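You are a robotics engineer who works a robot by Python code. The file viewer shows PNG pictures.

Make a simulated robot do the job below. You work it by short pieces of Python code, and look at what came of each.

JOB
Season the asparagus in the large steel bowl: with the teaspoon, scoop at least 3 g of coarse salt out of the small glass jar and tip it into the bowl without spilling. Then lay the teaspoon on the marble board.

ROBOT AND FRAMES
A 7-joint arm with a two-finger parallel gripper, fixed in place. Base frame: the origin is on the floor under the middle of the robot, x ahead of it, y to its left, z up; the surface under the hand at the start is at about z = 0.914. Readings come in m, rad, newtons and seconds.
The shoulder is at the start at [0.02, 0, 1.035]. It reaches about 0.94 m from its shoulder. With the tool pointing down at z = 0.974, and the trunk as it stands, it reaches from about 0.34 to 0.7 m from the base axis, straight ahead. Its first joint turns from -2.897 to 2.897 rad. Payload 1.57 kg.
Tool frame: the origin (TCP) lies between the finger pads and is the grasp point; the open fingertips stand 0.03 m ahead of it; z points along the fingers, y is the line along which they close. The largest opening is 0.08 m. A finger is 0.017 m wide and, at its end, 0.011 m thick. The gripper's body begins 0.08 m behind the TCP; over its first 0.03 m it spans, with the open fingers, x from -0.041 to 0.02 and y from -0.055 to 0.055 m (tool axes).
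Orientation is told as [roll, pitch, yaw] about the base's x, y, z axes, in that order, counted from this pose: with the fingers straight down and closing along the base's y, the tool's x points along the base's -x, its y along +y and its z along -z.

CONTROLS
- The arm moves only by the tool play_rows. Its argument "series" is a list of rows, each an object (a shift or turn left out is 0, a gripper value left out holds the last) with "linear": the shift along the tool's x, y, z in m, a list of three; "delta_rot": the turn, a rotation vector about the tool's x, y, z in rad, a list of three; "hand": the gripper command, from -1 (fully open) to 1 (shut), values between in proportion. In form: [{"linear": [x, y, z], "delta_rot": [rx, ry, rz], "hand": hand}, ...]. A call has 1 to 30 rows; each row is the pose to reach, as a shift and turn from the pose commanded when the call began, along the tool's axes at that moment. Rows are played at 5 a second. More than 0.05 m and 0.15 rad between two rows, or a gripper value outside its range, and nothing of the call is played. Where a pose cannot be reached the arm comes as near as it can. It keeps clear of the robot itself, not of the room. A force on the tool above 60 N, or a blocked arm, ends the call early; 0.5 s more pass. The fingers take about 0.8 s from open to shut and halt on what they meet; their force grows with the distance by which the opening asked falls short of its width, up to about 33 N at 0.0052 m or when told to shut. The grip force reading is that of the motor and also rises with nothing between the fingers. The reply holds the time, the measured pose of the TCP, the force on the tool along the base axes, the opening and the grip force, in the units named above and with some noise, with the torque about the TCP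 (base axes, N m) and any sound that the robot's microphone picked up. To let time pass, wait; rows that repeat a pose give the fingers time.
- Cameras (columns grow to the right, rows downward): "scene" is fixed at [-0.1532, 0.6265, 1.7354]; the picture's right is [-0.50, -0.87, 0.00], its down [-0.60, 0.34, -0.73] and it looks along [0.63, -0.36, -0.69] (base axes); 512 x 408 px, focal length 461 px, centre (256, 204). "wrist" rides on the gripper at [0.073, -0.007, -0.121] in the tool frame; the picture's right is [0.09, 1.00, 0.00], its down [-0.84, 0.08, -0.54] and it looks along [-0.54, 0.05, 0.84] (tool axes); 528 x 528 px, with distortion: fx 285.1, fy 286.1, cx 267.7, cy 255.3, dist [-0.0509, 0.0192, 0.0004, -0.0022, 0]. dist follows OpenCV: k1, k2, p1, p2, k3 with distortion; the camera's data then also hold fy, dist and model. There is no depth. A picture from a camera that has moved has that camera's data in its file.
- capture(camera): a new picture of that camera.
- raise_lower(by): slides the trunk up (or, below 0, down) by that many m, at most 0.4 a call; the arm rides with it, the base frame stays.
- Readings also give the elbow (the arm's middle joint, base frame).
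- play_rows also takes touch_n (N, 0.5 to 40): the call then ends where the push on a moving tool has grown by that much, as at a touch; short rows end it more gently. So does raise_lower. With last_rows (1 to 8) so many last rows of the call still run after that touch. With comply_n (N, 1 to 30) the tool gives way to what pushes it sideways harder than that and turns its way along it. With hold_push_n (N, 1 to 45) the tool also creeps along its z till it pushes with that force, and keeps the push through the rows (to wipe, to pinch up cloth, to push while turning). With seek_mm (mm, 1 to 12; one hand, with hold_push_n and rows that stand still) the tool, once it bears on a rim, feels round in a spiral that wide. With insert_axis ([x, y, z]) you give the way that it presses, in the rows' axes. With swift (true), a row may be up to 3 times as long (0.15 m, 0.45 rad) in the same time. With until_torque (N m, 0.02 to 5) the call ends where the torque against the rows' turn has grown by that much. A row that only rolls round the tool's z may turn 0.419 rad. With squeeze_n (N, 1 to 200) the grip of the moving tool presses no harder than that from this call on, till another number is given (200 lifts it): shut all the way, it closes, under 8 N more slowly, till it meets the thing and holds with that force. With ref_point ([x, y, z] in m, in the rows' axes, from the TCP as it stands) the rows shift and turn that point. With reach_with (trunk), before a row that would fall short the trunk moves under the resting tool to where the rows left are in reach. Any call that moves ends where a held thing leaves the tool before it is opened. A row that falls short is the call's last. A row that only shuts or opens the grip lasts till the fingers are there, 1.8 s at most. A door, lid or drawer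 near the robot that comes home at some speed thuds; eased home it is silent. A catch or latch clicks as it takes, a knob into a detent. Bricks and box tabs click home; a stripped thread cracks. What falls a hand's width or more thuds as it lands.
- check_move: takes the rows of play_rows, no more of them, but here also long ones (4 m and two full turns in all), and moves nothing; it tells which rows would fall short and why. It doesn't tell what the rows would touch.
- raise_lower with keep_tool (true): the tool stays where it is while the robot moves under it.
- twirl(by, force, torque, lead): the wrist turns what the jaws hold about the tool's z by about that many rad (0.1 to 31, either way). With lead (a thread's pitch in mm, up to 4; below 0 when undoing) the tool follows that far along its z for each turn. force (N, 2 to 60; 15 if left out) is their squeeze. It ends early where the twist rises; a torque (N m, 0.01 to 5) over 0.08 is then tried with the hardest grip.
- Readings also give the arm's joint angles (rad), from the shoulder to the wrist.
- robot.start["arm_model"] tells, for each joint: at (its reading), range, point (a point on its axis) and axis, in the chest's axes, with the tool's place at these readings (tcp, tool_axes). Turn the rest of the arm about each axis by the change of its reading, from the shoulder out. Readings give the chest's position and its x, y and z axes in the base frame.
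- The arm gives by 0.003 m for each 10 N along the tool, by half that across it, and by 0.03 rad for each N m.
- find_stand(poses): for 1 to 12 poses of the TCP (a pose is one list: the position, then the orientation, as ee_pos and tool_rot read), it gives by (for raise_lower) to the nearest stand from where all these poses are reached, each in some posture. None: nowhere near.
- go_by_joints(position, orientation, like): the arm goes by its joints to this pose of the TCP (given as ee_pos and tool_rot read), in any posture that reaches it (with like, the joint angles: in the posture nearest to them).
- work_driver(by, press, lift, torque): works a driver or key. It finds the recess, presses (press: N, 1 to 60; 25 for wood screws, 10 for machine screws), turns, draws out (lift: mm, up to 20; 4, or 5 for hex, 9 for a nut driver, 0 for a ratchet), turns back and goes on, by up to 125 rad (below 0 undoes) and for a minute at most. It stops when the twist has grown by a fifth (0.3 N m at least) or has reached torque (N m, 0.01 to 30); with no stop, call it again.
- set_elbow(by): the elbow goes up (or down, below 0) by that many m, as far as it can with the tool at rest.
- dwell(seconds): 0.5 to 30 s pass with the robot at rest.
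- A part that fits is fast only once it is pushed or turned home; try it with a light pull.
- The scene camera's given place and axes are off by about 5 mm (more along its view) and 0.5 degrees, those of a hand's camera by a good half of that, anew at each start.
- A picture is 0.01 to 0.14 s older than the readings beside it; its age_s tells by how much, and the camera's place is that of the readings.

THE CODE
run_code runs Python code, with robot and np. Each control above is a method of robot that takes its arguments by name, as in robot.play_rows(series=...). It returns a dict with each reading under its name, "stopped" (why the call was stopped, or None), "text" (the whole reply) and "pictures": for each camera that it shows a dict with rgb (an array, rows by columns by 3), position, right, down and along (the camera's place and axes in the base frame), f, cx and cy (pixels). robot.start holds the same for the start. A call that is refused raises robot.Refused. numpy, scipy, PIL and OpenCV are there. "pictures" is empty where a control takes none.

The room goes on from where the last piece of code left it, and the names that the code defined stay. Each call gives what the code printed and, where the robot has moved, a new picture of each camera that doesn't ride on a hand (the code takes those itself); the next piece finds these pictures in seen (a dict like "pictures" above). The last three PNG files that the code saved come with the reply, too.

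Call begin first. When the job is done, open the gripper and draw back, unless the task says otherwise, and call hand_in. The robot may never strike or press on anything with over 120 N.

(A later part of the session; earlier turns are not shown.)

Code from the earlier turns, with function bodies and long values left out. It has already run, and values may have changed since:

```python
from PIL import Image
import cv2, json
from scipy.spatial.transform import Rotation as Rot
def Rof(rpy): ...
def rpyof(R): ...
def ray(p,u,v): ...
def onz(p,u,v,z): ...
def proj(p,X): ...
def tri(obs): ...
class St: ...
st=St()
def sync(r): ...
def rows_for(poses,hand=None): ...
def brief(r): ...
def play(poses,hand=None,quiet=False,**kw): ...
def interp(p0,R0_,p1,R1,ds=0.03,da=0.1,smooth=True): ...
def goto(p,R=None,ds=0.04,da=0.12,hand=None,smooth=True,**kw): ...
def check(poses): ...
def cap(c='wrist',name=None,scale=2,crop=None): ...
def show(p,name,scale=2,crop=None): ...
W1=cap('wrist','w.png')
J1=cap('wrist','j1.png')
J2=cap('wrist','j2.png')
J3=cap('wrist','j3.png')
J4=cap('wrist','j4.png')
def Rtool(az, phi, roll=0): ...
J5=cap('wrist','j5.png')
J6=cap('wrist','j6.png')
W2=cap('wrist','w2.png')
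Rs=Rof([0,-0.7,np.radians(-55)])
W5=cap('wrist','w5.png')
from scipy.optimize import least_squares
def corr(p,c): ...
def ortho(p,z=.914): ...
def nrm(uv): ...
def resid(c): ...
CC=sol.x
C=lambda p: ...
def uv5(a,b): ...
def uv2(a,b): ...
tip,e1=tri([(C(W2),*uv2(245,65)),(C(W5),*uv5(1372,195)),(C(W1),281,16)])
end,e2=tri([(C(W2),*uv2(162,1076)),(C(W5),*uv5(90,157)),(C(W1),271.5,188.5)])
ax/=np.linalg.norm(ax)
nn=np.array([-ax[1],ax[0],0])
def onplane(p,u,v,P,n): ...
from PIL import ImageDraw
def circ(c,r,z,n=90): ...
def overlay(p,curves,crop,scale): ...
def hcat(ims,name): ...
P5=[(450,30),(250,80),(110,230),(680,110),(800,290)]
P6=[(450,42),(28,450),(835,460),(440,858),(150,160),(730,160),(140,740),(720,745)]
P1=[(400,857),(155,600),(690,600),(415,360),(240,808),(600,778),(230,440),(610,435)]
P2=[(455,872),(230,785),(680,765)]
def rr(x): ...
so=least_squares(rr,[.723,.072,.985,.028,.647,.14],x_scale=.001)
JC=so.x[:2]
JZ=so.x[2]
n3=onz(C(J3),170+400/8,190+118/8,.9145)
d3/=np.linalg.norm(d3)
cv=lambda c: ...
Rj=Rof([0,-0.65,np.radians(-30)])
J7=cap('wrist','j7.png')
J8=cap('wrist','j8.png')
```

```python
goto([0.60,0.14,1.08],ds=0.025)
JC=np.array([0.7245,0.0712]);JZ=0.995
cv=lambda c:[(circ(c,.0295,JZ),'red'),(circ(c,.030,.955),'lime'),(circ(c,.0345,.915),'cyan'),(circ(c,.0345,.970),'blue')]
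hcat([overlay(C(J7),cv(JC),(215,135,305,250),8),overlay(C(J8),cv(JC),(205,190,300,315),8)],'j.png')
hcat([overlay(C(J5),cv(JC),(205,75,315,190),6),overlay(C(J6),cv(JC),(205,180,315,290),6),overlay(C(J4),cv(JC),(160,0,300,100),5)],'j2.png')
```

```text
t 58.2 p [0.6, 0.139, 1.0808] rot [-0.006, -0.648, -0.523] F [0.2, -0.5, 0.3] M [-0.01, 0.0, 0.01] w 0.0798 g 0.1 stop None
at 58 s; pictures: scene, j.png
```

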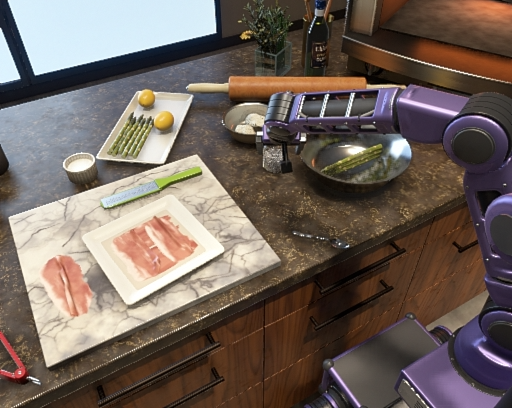

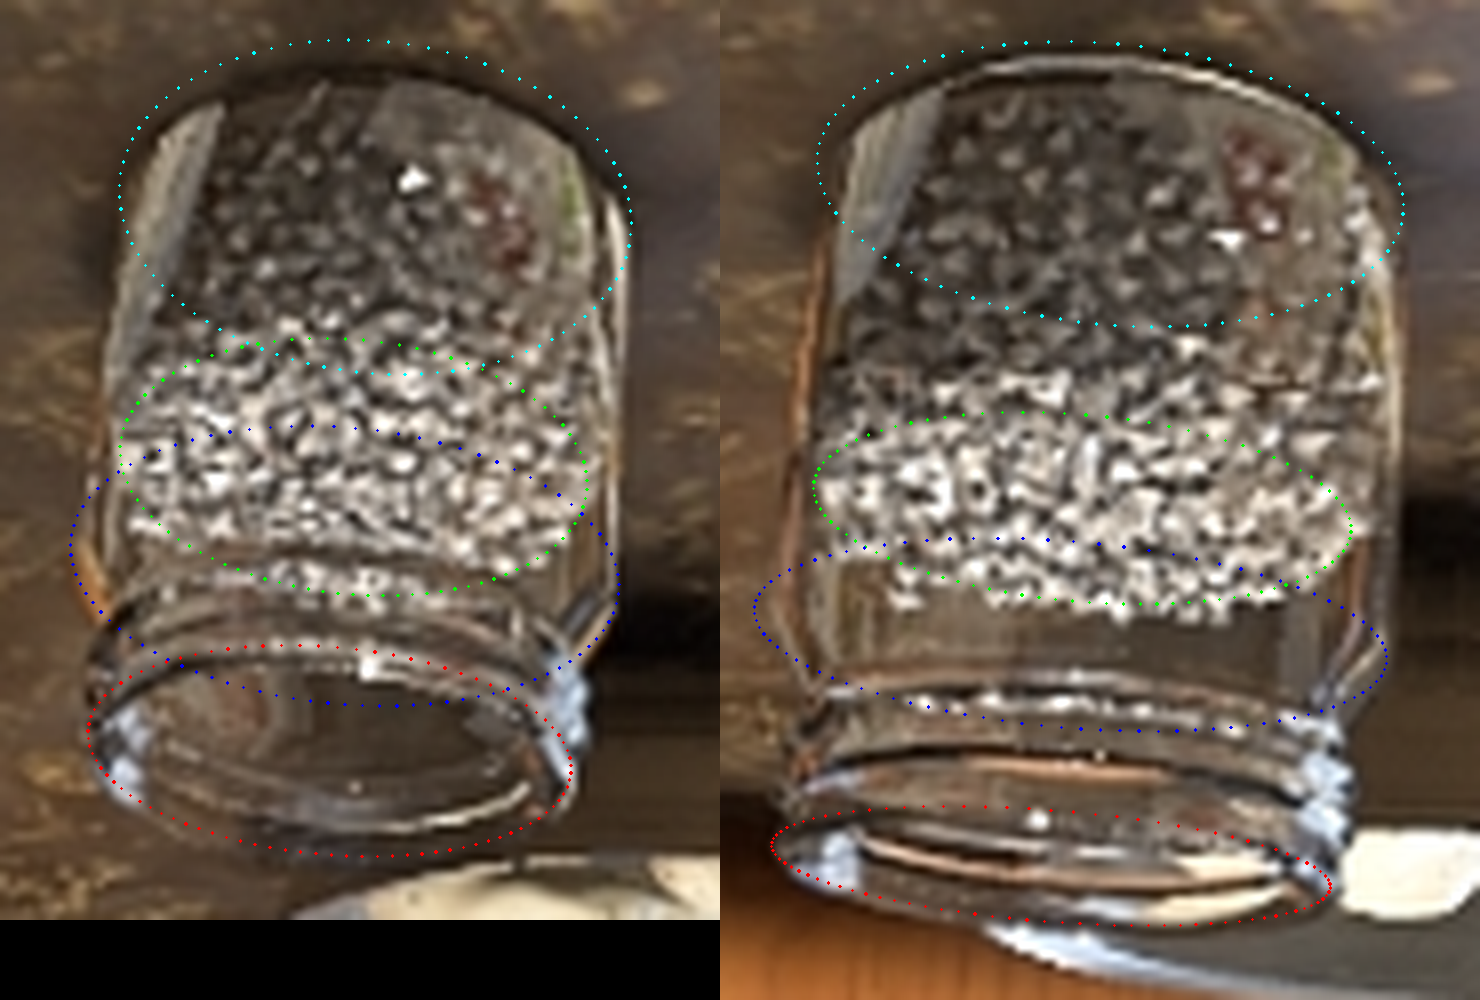

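View /workdir/runs/start0/j2.png

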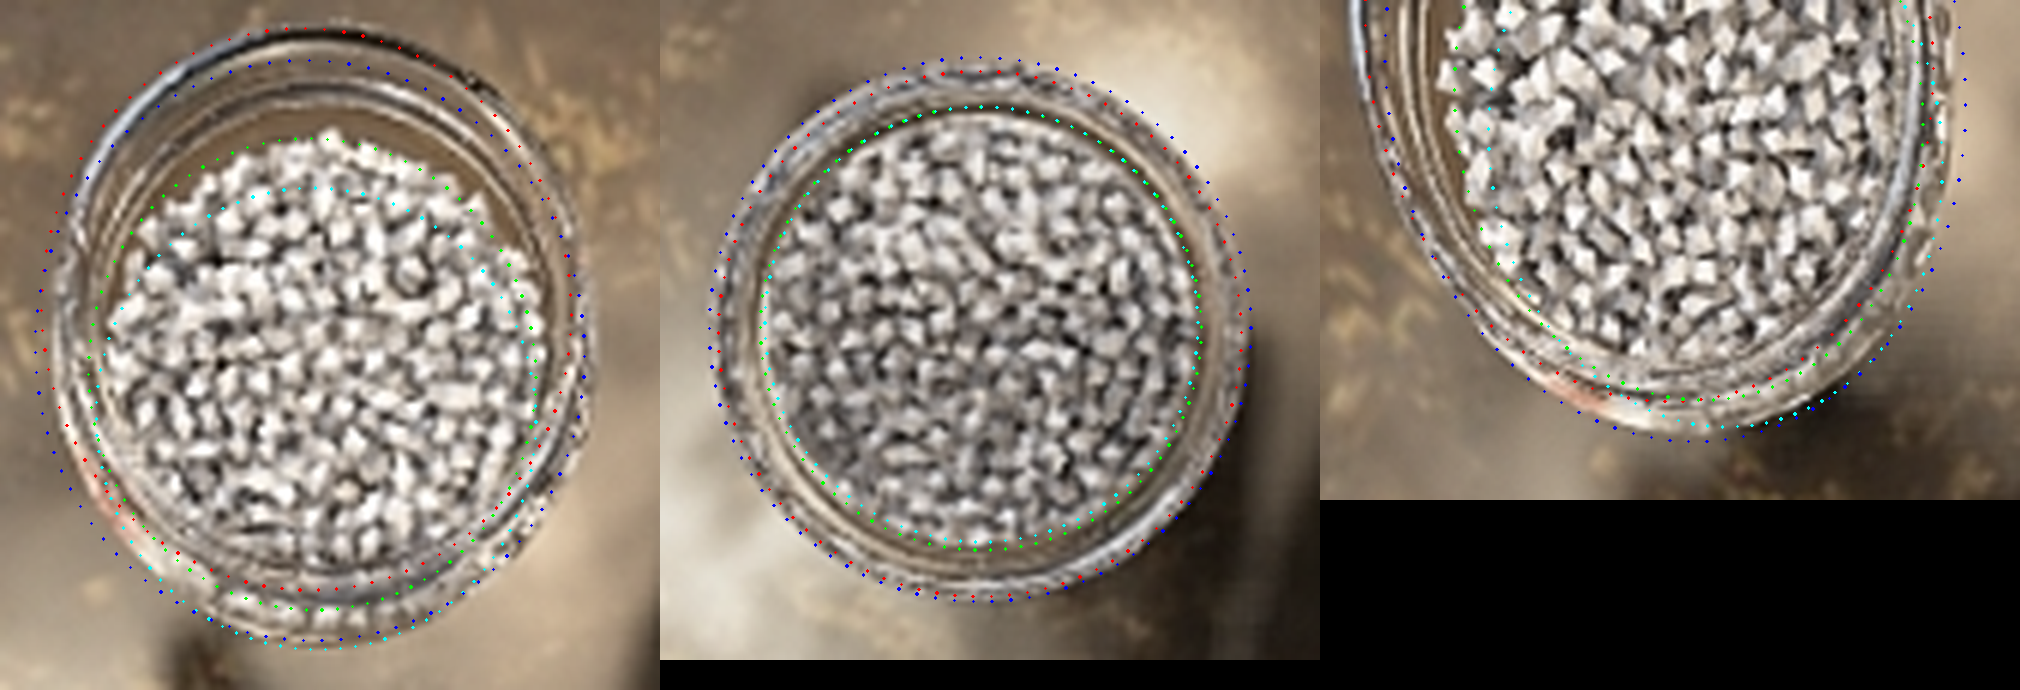

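```python
JC=np.array([0.7245,0.0705]);JZ=0.9945
goto([0.50,0.17,1.08],Rof([0,0,0.63]),ds=0.03,da=0.1)
r=robot.raise_lower(by=0.06); print(r['text']); st.p=st.p+[0,0,0.06]
azs=np.arctan2(ax[1],ax[0]); 
def grasp_pose(g,s=0.099,dz=0.0):
    R=Rtool(azs,np.radians(g)); c=tip-ax*s+nn*0.0006; c[2]=0.9145+dz
    return c+0.0085*R[:,0]-0.03*R[:,2],R
for g in (35,38,40,43):
    print(g); check([grasp_pose(g,dz=0.06),grasp_pose(g,dz=0.03),grasp_pose(g)])
```

```text
t 62.7 p [0.4985, 0.1699, 1.0806] rot [0.002, 0.006, 0.624] F [0.0, -0.1, -0.9] M [0.05, 0.04, -0.04] w 0.0798 g 0.1 stop None
time: 64.0
ee_pos: [0.4989, 0.1704, 1.1396]
tool_rot: [0.002, 0.006, 0.624]
wrist_force: [0.1, 0.3, 0.1]
moment: [-0.01, 0.01, -0.02]
width: 0.0798
grasp_force: 0.1
joint angles: [-0.033, 0.387, 0.421, 1.452, -0.161, 1.34, -0.162]
elbow: [0.1862, 0.0211, 1.4172]
trunk travel left (down, up): [-0.108, 0.007]
chest position: [0.0006, -0.0002, 1.0915]
chest axes: [[1.0, 0.0, 0.0001], [0.0, 1.0, 0.0001], [-0.0001, -0.0001, 1.0]]
35
would fall short: row 1 (row 1: joint 6 at its end (1 is at the shoulder); short by 0.005 m and 0.035 rad; another posture of the arm reaches the last pose; with reach_with the robot looks for a place from which the rows are in reach)
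38
every row is in reach
40
every row is in reach
43
every row is in reach
at 64 s; pictures: scene
```

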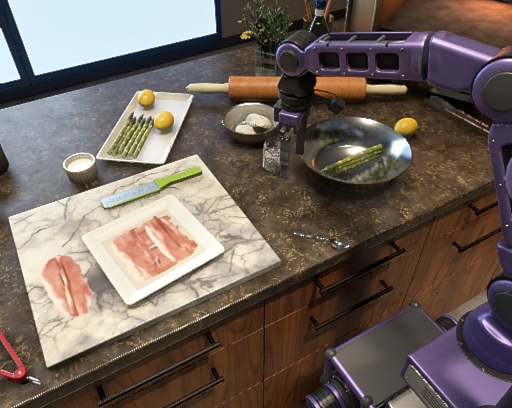

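```python
G=39
p,R=grasp_pose(G,dz=0.05)
goto([0.47,0.165,1.04],Rtool(azs,np.radians(70)),ds=0.03,da=0.08,hand=0.25)
goto(p,R,ds=0.02,da=0.06)
p,R=grasp_pose(G,dz=0.02)
goto(p,R,ds=0.01); r=robot.dwell(seconds=0.6); print(r['text']); print(p,rpyof(R))
W6=cap('wrist','w6.png')
```

```text
t 65.7 p [0.4703, 0.1653, 1.0415] rot [0.001, 0.351, 0.635] F [-0.3, -0.4, 0.0] M [0.01, 0.02, 0.01] w 0.0302 g 0.0 stop None
t 68.7 p [0.4611, 0.1566, 0.9906] rot [0.007, 0.892, 0.641] F [0.9, 0.0, -0.1] M [0.03, 0.0, 0.0] w 0.0302 g 0.1 stop None
t 70.2 p [0.461, 0.1558, 0.9615] rot [0.005, 0.89, 0.64] F [0.0, 0.2, 0.2] M [-0.01, 0.03, 0.01] w 0.0302 g 0.2 stop None
time: 70.8
ee_pos: [0.461, 0.1563, 0.9614]
tool_rot: [0.006, 0.89, 0.639]
wrist_force: [-0.3, -1.5, 0.0]
mean force: [0.01, -0.02, 0.25]
moment: [-0.02, -0.01, -0.01]
width: 0.0302
grasp_force: 0.0
joint angles: [-0.272, 1.014, 0.279, 1.133, -0.33, 1.92, -0.063]
elbow: [0.3267, 0.0965, 1.2524]
trunk travel left (down, up): [-0.108, 0.007]
chest position: [0.0006, -0.0002, 1.0916]
chest axes: [[1.0, 0.0, 0.0], [0.0, 1.0, 0.0], [0.0, 0.0, 1.0]]
[0.4626 0.1569 0.96  ] [0.     0.8901 0.6346]
at 71 s; pictures: scene, w6.png
```

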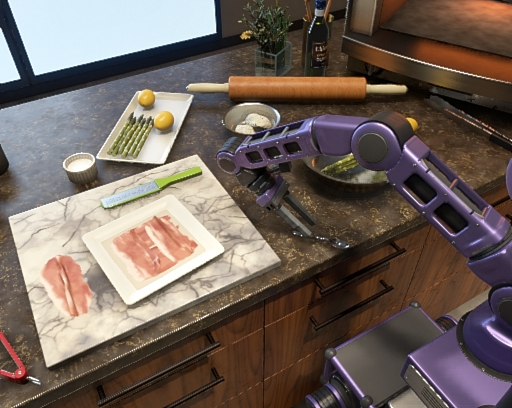

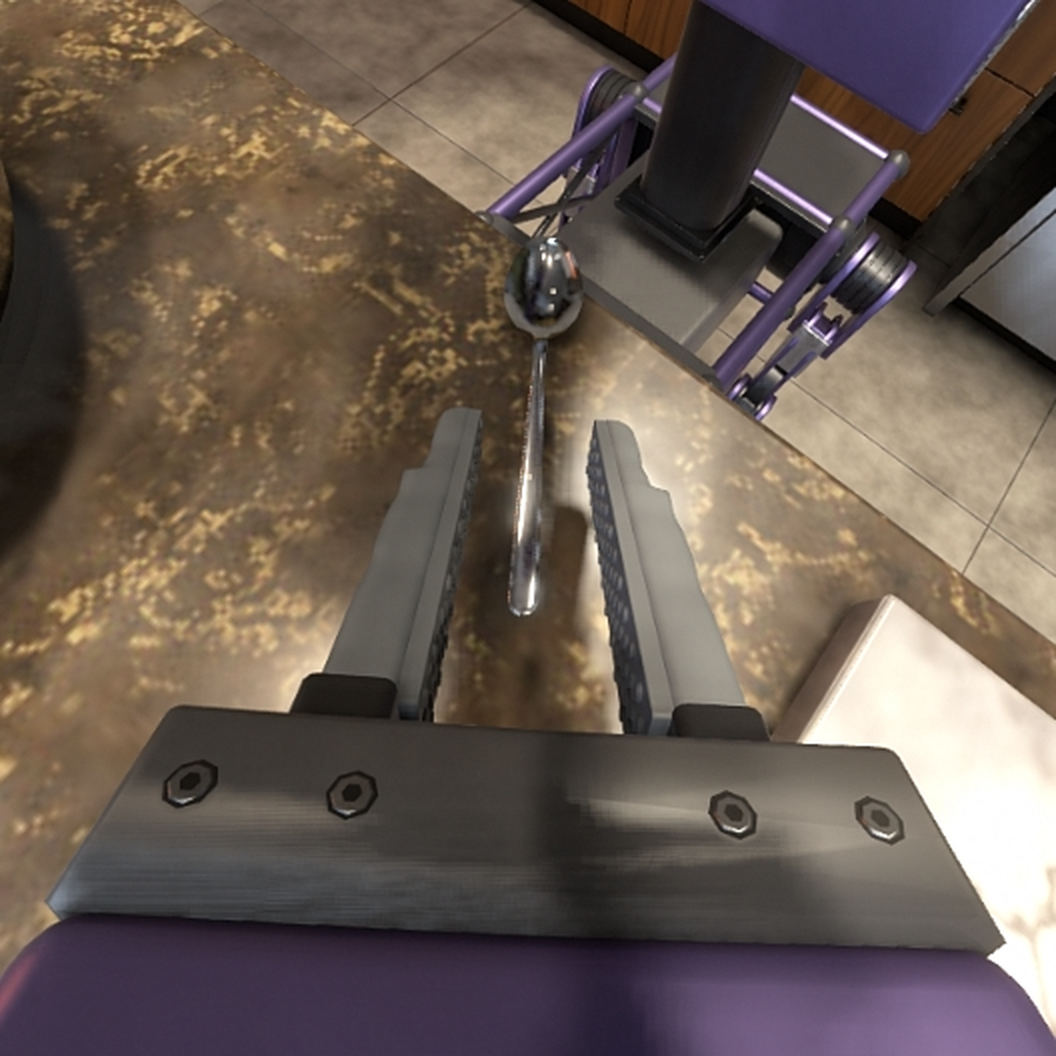

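```python
p0=st.p.copy()
goto(p0+[0,0,-0.012],ds=0.006)
r=play(interp(st.p,st.R,p0+[0,0,-0.030],st.R,ds=0.0008,smooth=False),touch_n=3)
r=robot.dwell(seconds=0.6); print(r['text'])
W7=cap('wrist','w7.png')
```

```text
t 71.8 p [0.4596, 0.1559, 0.9498] rot [0.007, 0.892, 0.638] F [-0.1, 0.1, -0.1] M [0.02, 0.0, -0.01] w 0.0302 g 0.1 stop None
t 75.4 p [0.4614, 0.1567, 0.9391] rot [0.004, 0.891, 0.637] F [0.1, -0.4, 0.6] M [0.01, -0.03, -0.02] w 0.0302 g 0.0 stop stopped in row 15: the force on the tool changed by as much as was asked; the commanded pose now lies on the row's line, as far along as the tool got
time: 75.4
ee_pos: [0.4614, 0.1567, 0.9391]
tool_rot: [0.004, 0.891, 0.637]
wrist_force: [0.1, -0.4, 0.6]
moment: [0.01, -0.03, -0.02]
width: 0.0302
grasp_force: 0.0
joint angles: [-0.276, 1.047, 0.274, 1.133, -0.332, 1.887, -0.058]
elbow: [0.3358, 0.1005, 1.2405]
joints allow a turn about the tool's z of: [3.84, -3.142]
trunk travel left (down, up): [-0.107, 0.008]
chest position: [0.0006, -0.0002, 1.0916]
chest axes: [[1.0, 0.0, 0.0], [0.0, 1.0, 0.0], [0.0, 0.0, 1.0]]
stopped in row 15: the force on the tool changed by as much as was asked; the commanded pose now lies on the row's line, as far along as the tool got
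time: 76.0
ee_pos: [0.4614, 0.1567, 0.9391]
tool_rot: [0.007, 0.891, 0.638]
wrist_force: [0.3, 0.7, 0.3]
mean force: [0.14, 0.24, 0.37]
moment: [0.01, -0.01, 0.0]
width: 0.0302
grasp_force: 0.0
joint angles: [-0.276, 1.047, 0.274, 1.133, -0.332, 1.887, -0.058]
elbow: [0.3358, 0.1005, 1.2405]
trunk travel left (down, up): [-0.107, 0.008]
chest position: [0.0006, -0.0002, 1.0916]
chest axes: [[1.0, 0.0, 0.0], [0.0, 1.0, 0.0], [0.0, 0.0, 1.0]]
at 76 s; pictures: scene, w7.png
```

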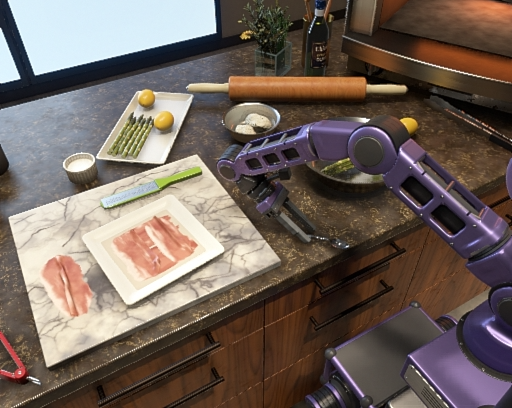

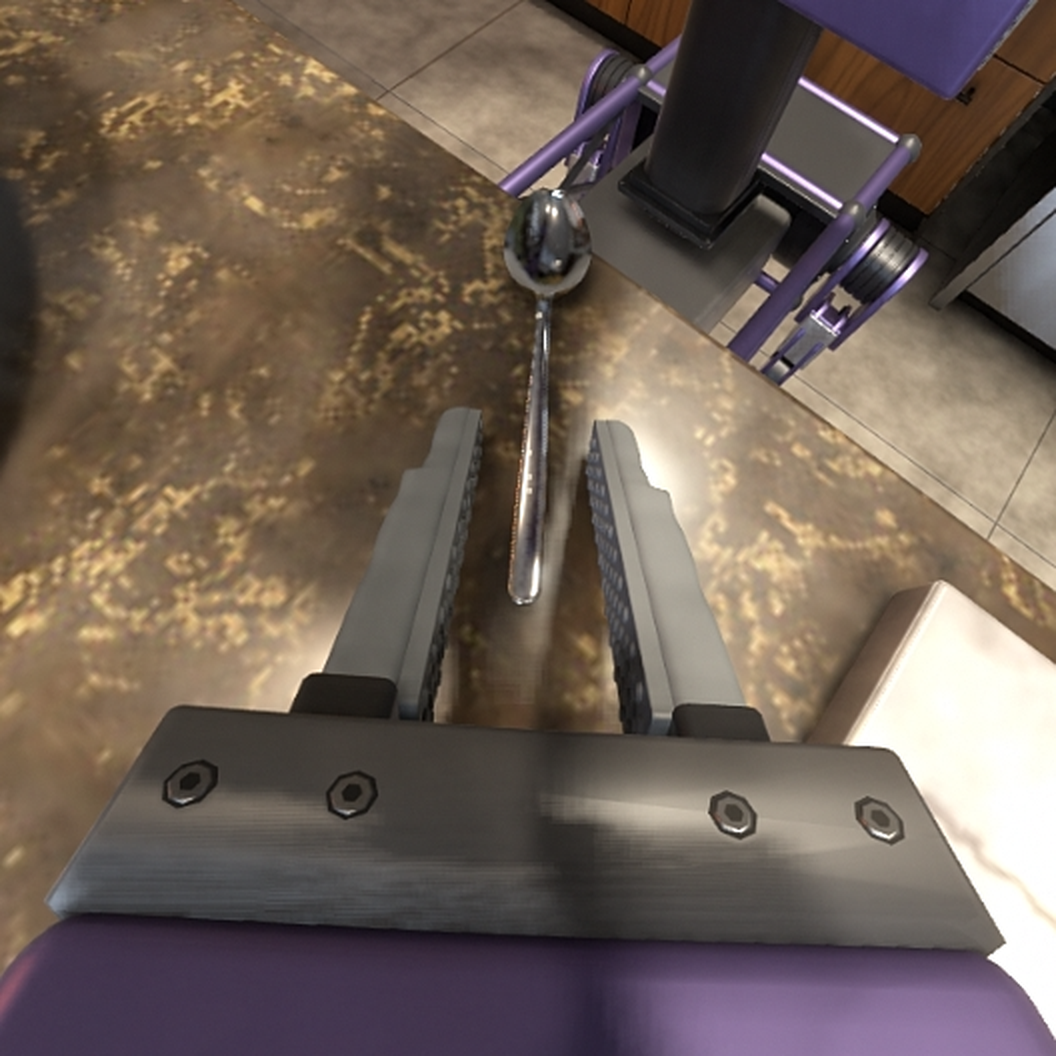

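```python
r=robot.play_rows(series=[{'hand':h} for h in (0.4,0.5,0.6,0.65,0.7,0.75,0.8,0.85,0.9,1,1,1,1)]);print(r['text'])
W8=cap('wrist'); rg=r
goto(st.p+[0,0,0.03],ds=0.006,hand=1)
r=robot.dwell(seconds=0.6); brief(r)
W9=cap('wrist')
hcat([overlay(p,[],(220,80,330,320),4) for p in (W7,W8,W9)],'w.png')
```

```text
time: 83.9
ee_pos: [0.4613, 0.1567, 0.9391]
tool_rot: [0.007, 0.891, 0.638]
wrist_force: [0.6, -0.7, 0.2]
mean force: [-0.05, 0.03, 0.09]
moment: [-0.01, 0.04, -0.01]
width: 0.0075
grasp_force: 11.4
joint angles: [-0.276, 1.047, 0.274, 1.133, -0.332, 1.887, -0.058]
elbow: [0.3358, 0.1005, 1.2405]
joints allow a turn about the tool's z of: [3.84, -3.142]
trunk travel left (down, up): [-0.107, 0.008]
chest position: [0.0006, -0.0002, 1.0916]
chest axes: [[1.0, 0.0, 0.0], [0.0, 1.0, 0.0], [0.0, 0.0, 1.0]]
t 85.8 p [0.4614, 0.1569, 0.9695] rot [0.007, 0.891, 0.638] F [-0.5, -0.7, -0.6] M [-0.01, -0.01, -0.01] w 0.0075 g 11.6 stop None
t 86.4 p [0.4614, 0.1571, 0.9693] rot [0.007, 0.891, 0.638] F [-0.1, 0.4, 0.5] M [0.03, -0.01, 0.0] w 0.0075 g 11.7 stop None
at 86 s; pictures: scene, w.png
```

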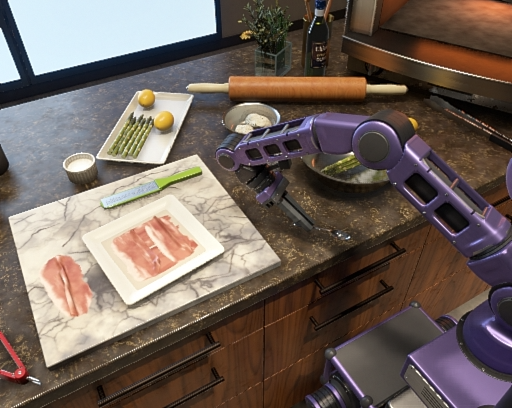

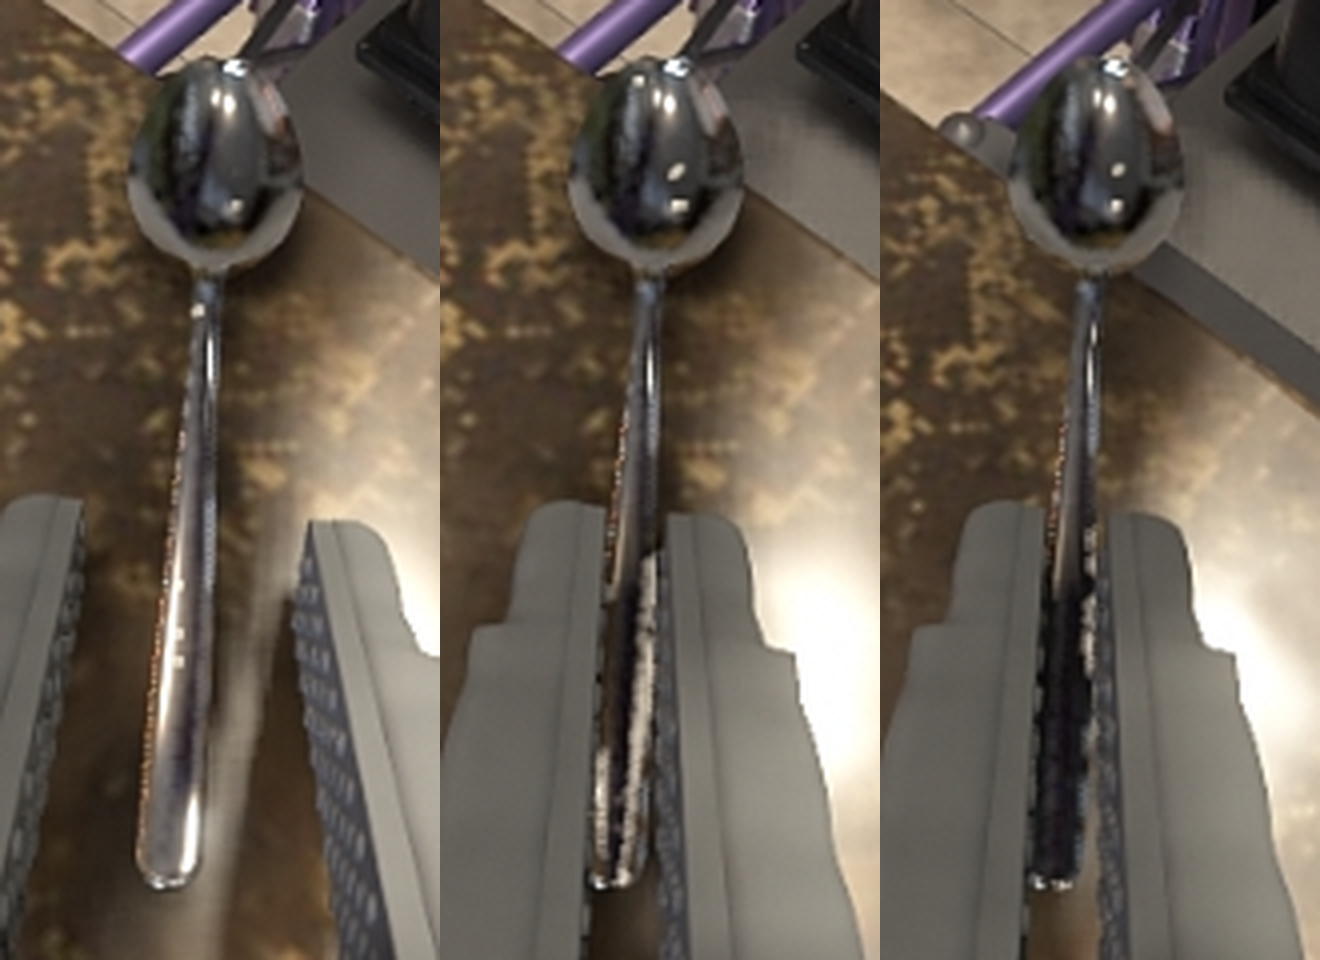

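```python
# spoon frame in the tool: origin at tip, axes fwd / left / up
Rg=Rof(rg['tool_rot']);pg=np.array(rg['ee_pos'])
Rsp=np.stack([ax,nn,[0,0,1]],1)
o,d=ray(C(W8),220+(668-440)/4-.5,80+57/4-.5);print('tip check',o+d*(tip[2]-o[2])/d[2],tip)
TIP=Rg.T@(tip-pg); RS=Rg.T@Rsp; print(TIP,RS)
r=robot.play_rows(series=[{'hand':1}]*6,squeeze_n=33);print(r['text'])
W10=cap('wrist')
hcat([overlay(p,[],(220,80,330,320),4) for p in (W9,W10)],'w.png')
```

```text
tip check [0.3693 0.0904 0.9257] [0.3681 0.088  0.9257]
[ 0.0623 -0.0003  0.0985] [[ 0.6286  0.0021  0.7777]
 [-0.0021 -1.      0.0044]
 [ 0.7777 -0.0044 -0.6286]]
time: 87.7
ee_pos: [0.4614, 0.1571, 0.9693]
tool_rot: [0.007, 0.891, 0.638]
wrist_force: [-0.6, 0.9, 0.5]
mean force: [0.21, -0.03, -0.33]
moment: [0.02, 0.02, -0.02]
width: 0.0075
grasp_force: 11.4
joint angles: [-0.276, 1.002, 0.278, 1.127, -0.325, 1.936, -0.066]
elbow: [0.3269, 0.0989, 1.2572]
joints allow a turn about the tool's z of: [3.665, -2.967]
trunk travel left (down, up): [-0.107, 0.008]
chest position: [0.0006, -0.0002, 1.0916]
chest axes: [[1.0, 0.0, 0.0], [0.0, 1.0, 0.0], [0.0, 0.0, 1.0]]
at 88 s; pictures: scene, w.png
```

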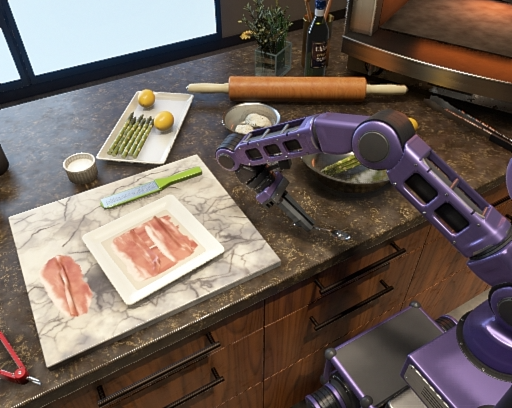

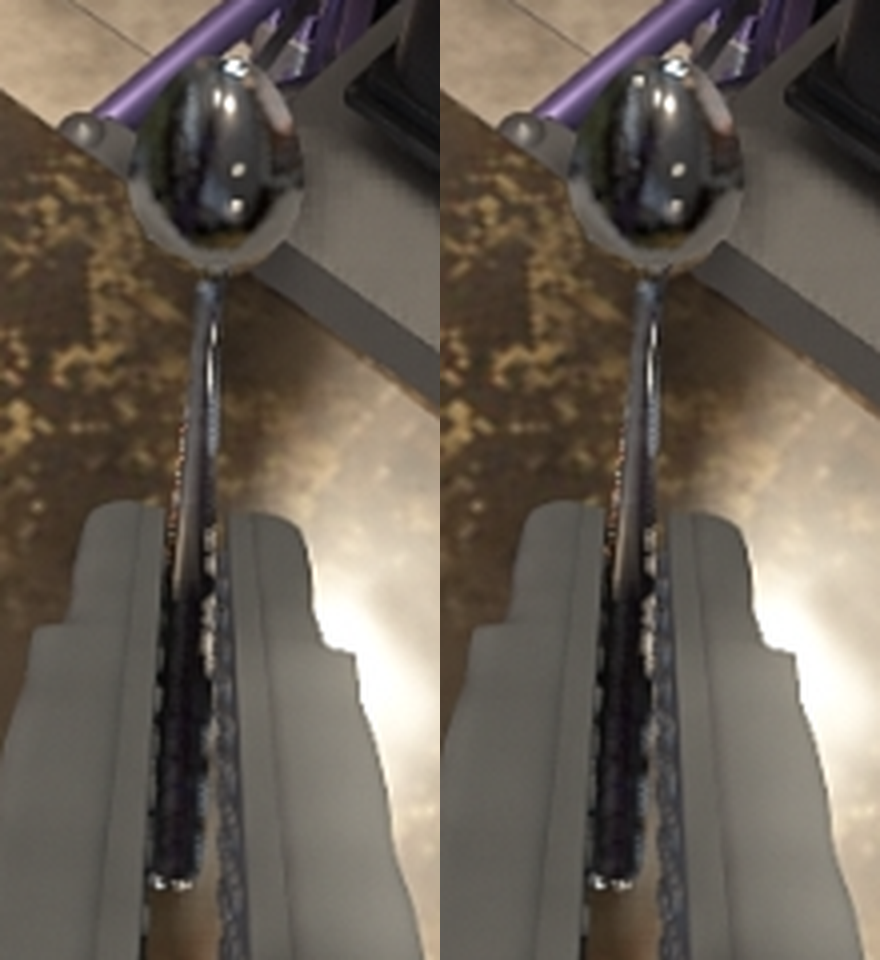

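```python
goto(st.p+[0,0,-0.024],ds=0.008,hand=1,squeeze_n=200)
goto(st.p+[0,0,-0.006],ds=0.002,hand=1)
r=robot.play_rows(series=[{'hand':0.6}]*3);brief(r)
r=robot.play_rows(series=[{'hand':1}]*5);brief(r); rg2=r
W11=cap('wrist')
hcat([overlay(p,[],(220,80,330,320),4) for p in (W8,W11)],'w.png')
```

```text
t 89.0 p [0.4613, 0.1576, 0.9457] rot [0.007, 0.892, 0.64] F [1.0, 0.2, -0.9] M [0.0, -0.01, -0.02] w 0.0075 g 11.1 stop None
t 90.1 p [0.461, 0.156, 0.9416] rot [0.005, 0.89, 0.639] F [0.1, -0.5, -0.4] M [0.01, -0.01, 0.01] w 0.0075 g 10.7 stop None
t 91.1 p [0.461, 0.156, 0.9416] rot [0.005, 0.89, 0.639] F [0.0, 0.3, 0.6] M [0.02, -0.01, -0.01] w 0.0158 g 0.1 stop None
t 92.5 p [0.461, 0.156, 0.9416] rot [0.005, 0.89, 0.639] F [-0.3, -0.6, -0.2] M [0.0, -0.01, 0.01] w 0.0066 g 33.2 stop None
at 93 s; pictures: scene, w.png
```

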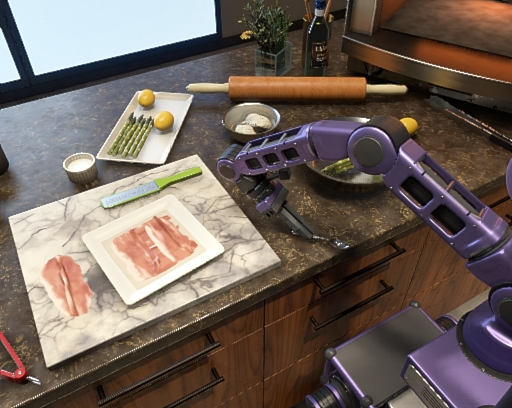

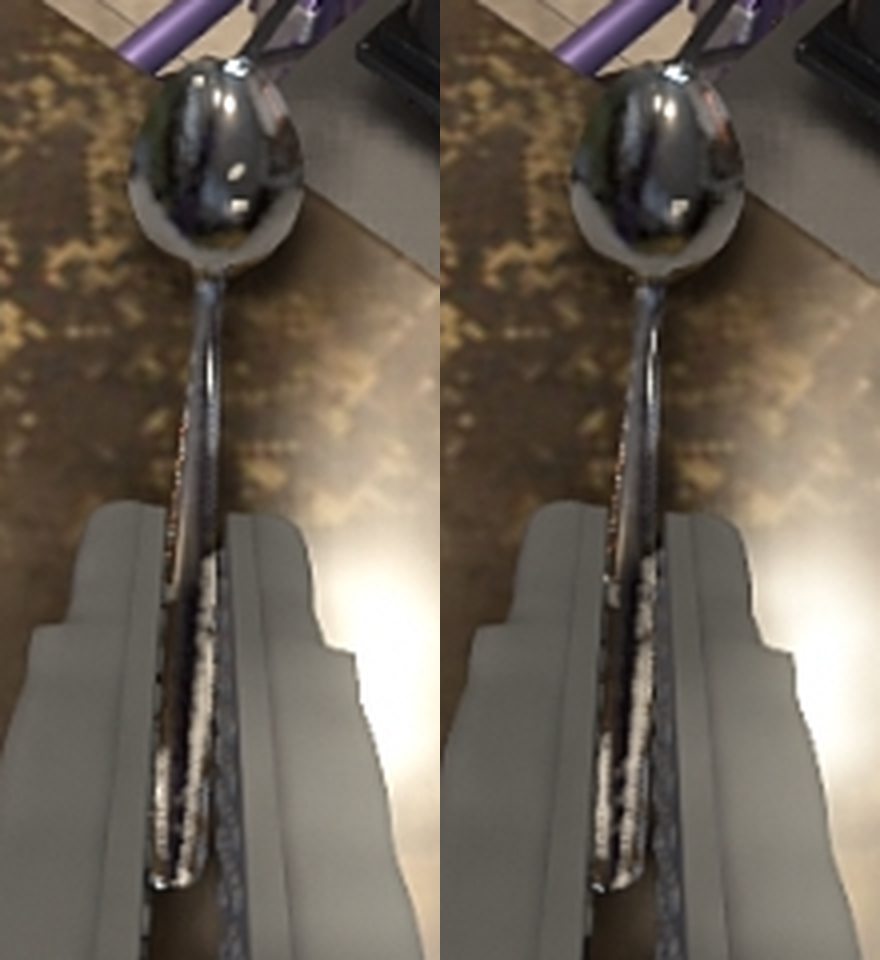

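```python
r=robot.play_rows(series=[{'hand':0.6}]*3);brief(r)
r=play(interp(st.p,st.R,st.p+[0,0,-0.008],st.R,ds=0.0006,smooth=False),touch_n=2.5)
r=robot.dwell(seconds=0.6);print(r['mean force'],r['ee_pos'])
if r['ee_pos'][2]<0.9398 and abs(r['mean force'][2])<3:
    r=robot.play_rows(series=[{'hand':1}]*5);brief(r); rg2=r
    W11=cap('wrist')
    goto(st.p+[0,0,0.04],ds=0.008,hand=1); robot.dwell(seconds=0.5)
    W12=cap('wrist')
    hcat([overlay(p,[],(220,80,330,320),4) for p in (W8,W11,W12)],'w.png')
```

```text
t 93.5 p [0.461, 0.156, 0.9416] rot [0.005, 0.89, 0.639] F [-0.6, 0.0, -0.2] M [0.02, 0.01, -0.04] w 0.0158 g 0.0 stop None
t 94.8 p [0.4616, 0.1574, 0.9387] rot [0.005, 0.89, 0.639] F [0.3, 0.9, -1.2] M [0.0, 0.01, -0.04] w 0.0158 g 0.1 stop stopped in row 4: the force on the tool changed by as much as was asked; the commanded pose now lies on the row's line, as far along as the tool got
time: 94.8
ee_pos: [0.4616, 0.1574, 0.9387]
tool_rot: [0.005, 0.89, 0.639]
wrist_force: [0.3, 0.9, -1.2]
moment: [0.0, 0.01, -0.04]
width: 0.0158
grasp_force: 0.1
joint angles: [-0.279, 1.045, 0.269, 1.133, -0.328, 1.885, -0.058]
elbow: [0.3362, 0.0984, 1.2411]
joints allow a turn about the tool's z of: [3.84, -3.142]
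trunk travel left (down, up): [-0.107, 0.008]
chest position: [0.0006, -0.0002, 1.0916]
chest axes: [[1.0, 0.0, 0.0], [0.0, 1.0, 0.0], [0.0, 0.0, 1.0]]
stopped in row 4: the force on the tool changed by as much as was asked; the commanded pose now lies on the row's line, as far along as the tool got
[0.1, 0.41, 0.77] [0.4595, 0.1568, 0.9397]
t 96.8 p [0.4595, 0.1568, 0.9398] rot [0.005, 0.89, 0.639] F [0.6, -0.5, -0.5] M [-0.02, -0.01, 0.0] w 0.0064 g 32.4 stop None
t 98.7 p [0.4614, 0.1568, 0.9787] rot [0.0, 0.896, 0.634] F [0.5, 0.0, -0.8] M [-0.02, -0.03, -0.01] w 0.0064 g 33.1 stop None
at 99 s; pictures: scene, w.png
```

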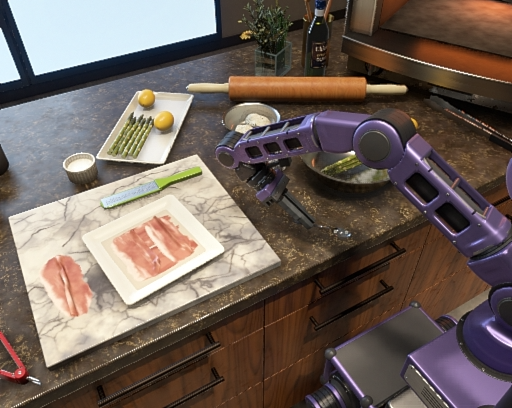

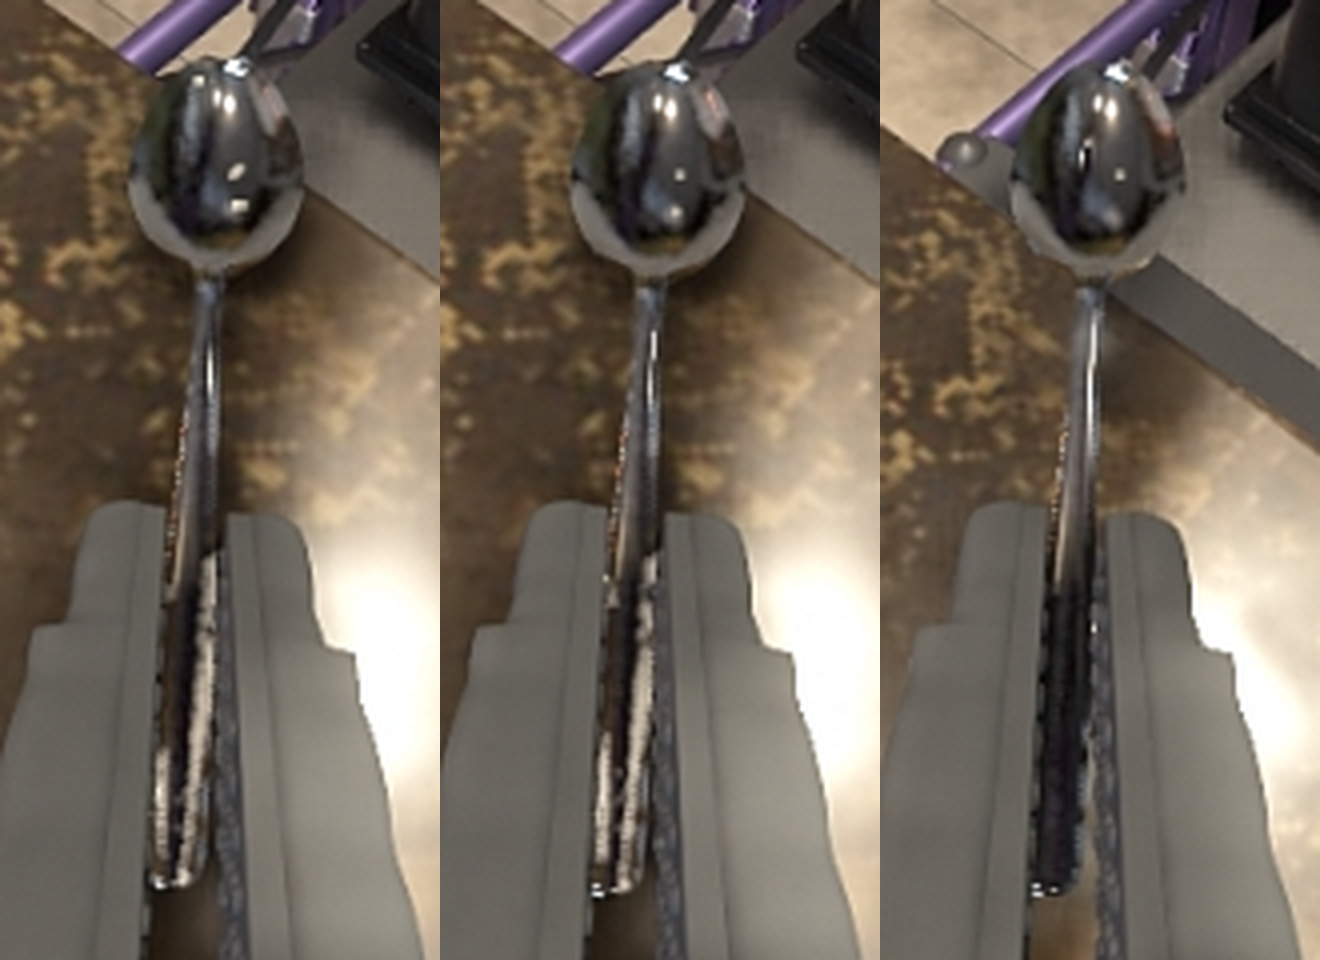

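```python
Rg=Rof(rg2['tool_rot']);pg=np.array(rg2['ee_pos'])
o,d=ray(C(W11),220+(670-440)/4-.5,80+60/4-.5);t2=o+d*(tip[2]-o[2])/d[2]
print('ray',Rg.T@(t2-pg),'old',TIP)
TIP=np.array([0.0608,-0.0005,0.0980]); g=np.radians(39.0)
RS=np.array([[np.sin(g),0,np.cos(g)],[0,-1,0],[np.cos(g),0,-np.sin(g)]])
# spoon points in the spoon frame (fwd,left,up), origin at the tip
rim=[];pts=[]
for a in np.linspace(0,2*np.pi,48,endpoint=False):
    sx=0.022*(1-np.cos(a)); wy=0.0142*np.sin(a)*(1-0.12*np.cos(a))
    rim.append([-sx,wy,0])
    for k in (1,.85,.65,.4,0): pts.append([-0.024+k*(0.024-sx),k*wy,-0.001-0.0092*(1-k*k)])
hs=[.044,.048,.053,.0615,.072,.083,.094,.105,.116,.124,.131,.139];hh=np.array([.0124,.0145,.0154,.0143,.0122,.010,.0079,.0056,.0036,.0033,.0038,.0045])-.0117
hnd=[[-s_,y*np.interp(s_,[.05,.09,.13],[.0024,.0035,.0048]),np.interp(s_,hs,hh)-.0015] for s_ in np.arange(.044,.139,.002) for y in (-1,1)]
fing=[RS.T@(np.array([x,y,z])-TIP) for x in np.linspace(-.0085,.0085,5) for y in np.linspace(-.015,.015,5) for z in (0.03,0.02,0.01)]
rim=np.array(rim);SP=np.array(pts+hnd+fing)
def spoonR(az,th,roll=0): return Rot.from_euler('ZYX',[az,th,roll],degrees=True).as_matrix()
def tool_from(tipw,az,th,roll=0):
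    R=spoonR(az,th,roll)@RS.T; return np.array(tipw)-R@TIP,R
def spoon_now(r=None):
    r=r or st.r;R=Rof(r['tool_rot']);return np.array(r['ee_pos'])+R@TIP,R@RS
prof=np.array([(0,.918),(.030,.918),(.030,.967),(.026,.977),(.026,JZ),(.0297,JZ),(.0297,.977),(.0335,.969),(.0335,.914),(0,.914)])
def clear(r,z,th,P=SP):
    X=P@spoonR(0,th).T+[r,0,z]; q=np.c_[np.hypot(X[:,0],X[:,1]),X[:,2]]
    D=np.full(len(q),9.)
    for a,b in zip(prof[:-1],prof[1:]):
        t=np.clip((q-a)@(b-a)/((b-a)@(b-a)),0,1);D=np.minimum(D,np.linalg.norm(q-a-t[:,None]*(b-a),axis=1))
    ins=np.array([cv2.pointPolygonTest((prof*1000).astype('f4'),(float(a*1000),float(b*1000)),False)>0 for a,b in q])
    return np.where(ins,-D,D).min()
tw,Rw=spoon_now(); overlay(C(W12),[(rim@Rw.T+tw,'red'),(np.array(hnd)@Rw.T+tw,'lime')],(220,80,330,320),4).save('w.png')
for th in (58,54,50):
    for z in (.99,.98,.97,.96,.953,.945,.937):
        ok=[r for r in np.arange(-.015,.03,.001) if clear(r,z,th)>.0028]
        print(th,z,np.round([min(ok),max(ok)],3) if ok else None,end=' | ')
    print()
for z in np.arange(.935,1.005,.005):
    r=np.interp(z,[.962,.974],[.0262,.0222])
    ok=[th for th in range(-5,60) if clear(r,z,th)>.0028]
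    print(round(z,3),round(r,4),(min(ok),max(ok)) if ok else None)
```

```text
ray [0.0597 0.0008 0.0962] old [ 0.0623 -0.0003  0.0985]
58 0.99 [-0.011  0.024] | 58 0.98 [-0.001  0.024] | 58 0.97 [0.002 0.026] | 58 0.96 [0.002 0.028] | 58 0.953 [0.002 0.028] | 58 0.945 [0.007 0.028] | 58 0.937 [0.015 0.028] | 
54 0.99 [-0.008  0.024] | 54 0.98 [0.    0.024] | 54 0.97 [0.004 0.026] | 54 0.96 [0.004 0.028] | 54 0.953 [0.006 0.028] | 54 0.945 [0.013 0.028] | 54 0.937 [0.022 0.028] | 
50 0.99 [-0.007  0.023] | 50 0.98 [0.002 0.023] | 50 0.97 [0.006 0.026] | 50 0.96 [0.007 0.027] | 50 0.953 [0.01  0.027] | 50 0.945 [0.02  0.027] | 50 0.937 None | 
0.935 0.0262 (53, 59)
0.94 0.0262 (50, 59)
0.945 0.0262 (47, 59)
0.95 0.0262 (44, 59)
0.955 0.0262 (40, 59)
0.96 0.0262 (36, 59)
0.965 0.0252 (32, 59)
0.97 0.0235 (28, 59)
0.975 0.0222 (23, 59)
0.98 0.0222 (19, 59)
0.985 0.0222 (13, 59)
0.99 0.0222 (8, 59)
0.995 0.0222 (2, 59)
1.0 0.0222 (-4, 59)
at 99 s; pictures: w.png
```

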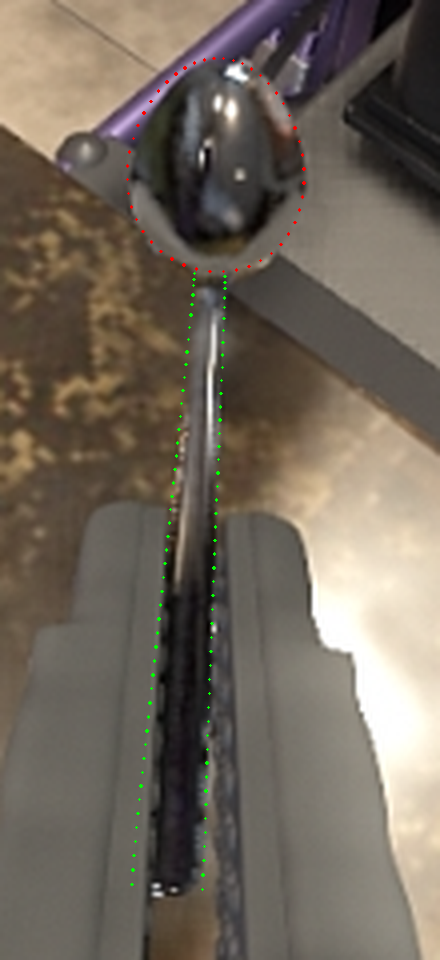

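```python
AZ=-25
def jp(r,z,th,lat=0,az=None):
    a=np.radians(AZ if az is None else az)
    return tool_from([JC[0]+r*np.cos(a)-lat*np.sin(a),JC[1]+r*np.sin(a)+lat*np.cos(a),z],np.degrees(a),th)
goto([0.48,0.165,1.14],Rof([0,0,0.635]),ds=0.03,da=0.08)
goto([0.56,0.15,1.14],Rof([0,0,np.radians(180+AZ)]),ds=0.03,da=0.12)
goto(*jp(-0.01,1.035,40),ds=0.025,da=0.08); print(st.r['joint angles'])
way=[(0.006,1.015,46),(0.007,0.99,50),(0.007,0.975,54),(0.007,0.958,56),(0.012,0.947,56),(0.020,0.938,55.5),(0.025,0.937,53),(0.0258,0.945,47.5),(0.0258,0.955,40.5),(0.025,0.965,32.5),(0.022,0.975,24),(0.022,0.985,14),(0.022,0.995,4),(0.022,1.005,0)]
print([round(clear(*w_)*1000,1) for w_ in way])
check([jp(*w_) for w_ in way])
robot.dwell(seconds=0.5);K1=cap('wrist')
def jarcv(): return [(circ(JC,.0297,JZ),'red'),(circ(JC,.026,JZ),'yellow')]
overlay(C(K1),jarcv(),(130,20,400,290),4).save('w.png')
```

```text
t 103.0 p [0.479, 0.1655, 1.1414] rot [-0.001, 0.005, 0.631] F [0.0, 0.2, -0.9] M [-0.01, -0.03, 0.01] w 0.0064 g 32.8 stop None
t 108.3 p [0.5608, 0.1499, 1.1402] rot [0.005, 0.003, 2.702] F [-0.9, 0.1, 0.1] M [0.02, 0.0, -0.01] w 0.0064 g 32.7 stop None
t 109.8 p [0.6437, 0.1085, 1.1194] rot [0.002, 0.194, 2.704] F [0.6, -0.1, -0.3] M [0.01, 0.02, 0.02] w 0.0064 g 33.3 stop None
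[0.122, 0.723, 0.649, 1.068, -0.567, 1.351, -2.241]
[np.float64(28.7), np.float64(12.2), np.float64(7.2), np.float64(7.1), np.float64(6.0), np.float64(4.6), np.float64(4.1), np.float64(3.7), np.float64(3.9), np.float64(3.9), np.float64(3.7), np.float64(3.7), np.float64(4.1), np.float64(9.9)]
every row is in reach
at 110 s; pictures: scene, w.png
```

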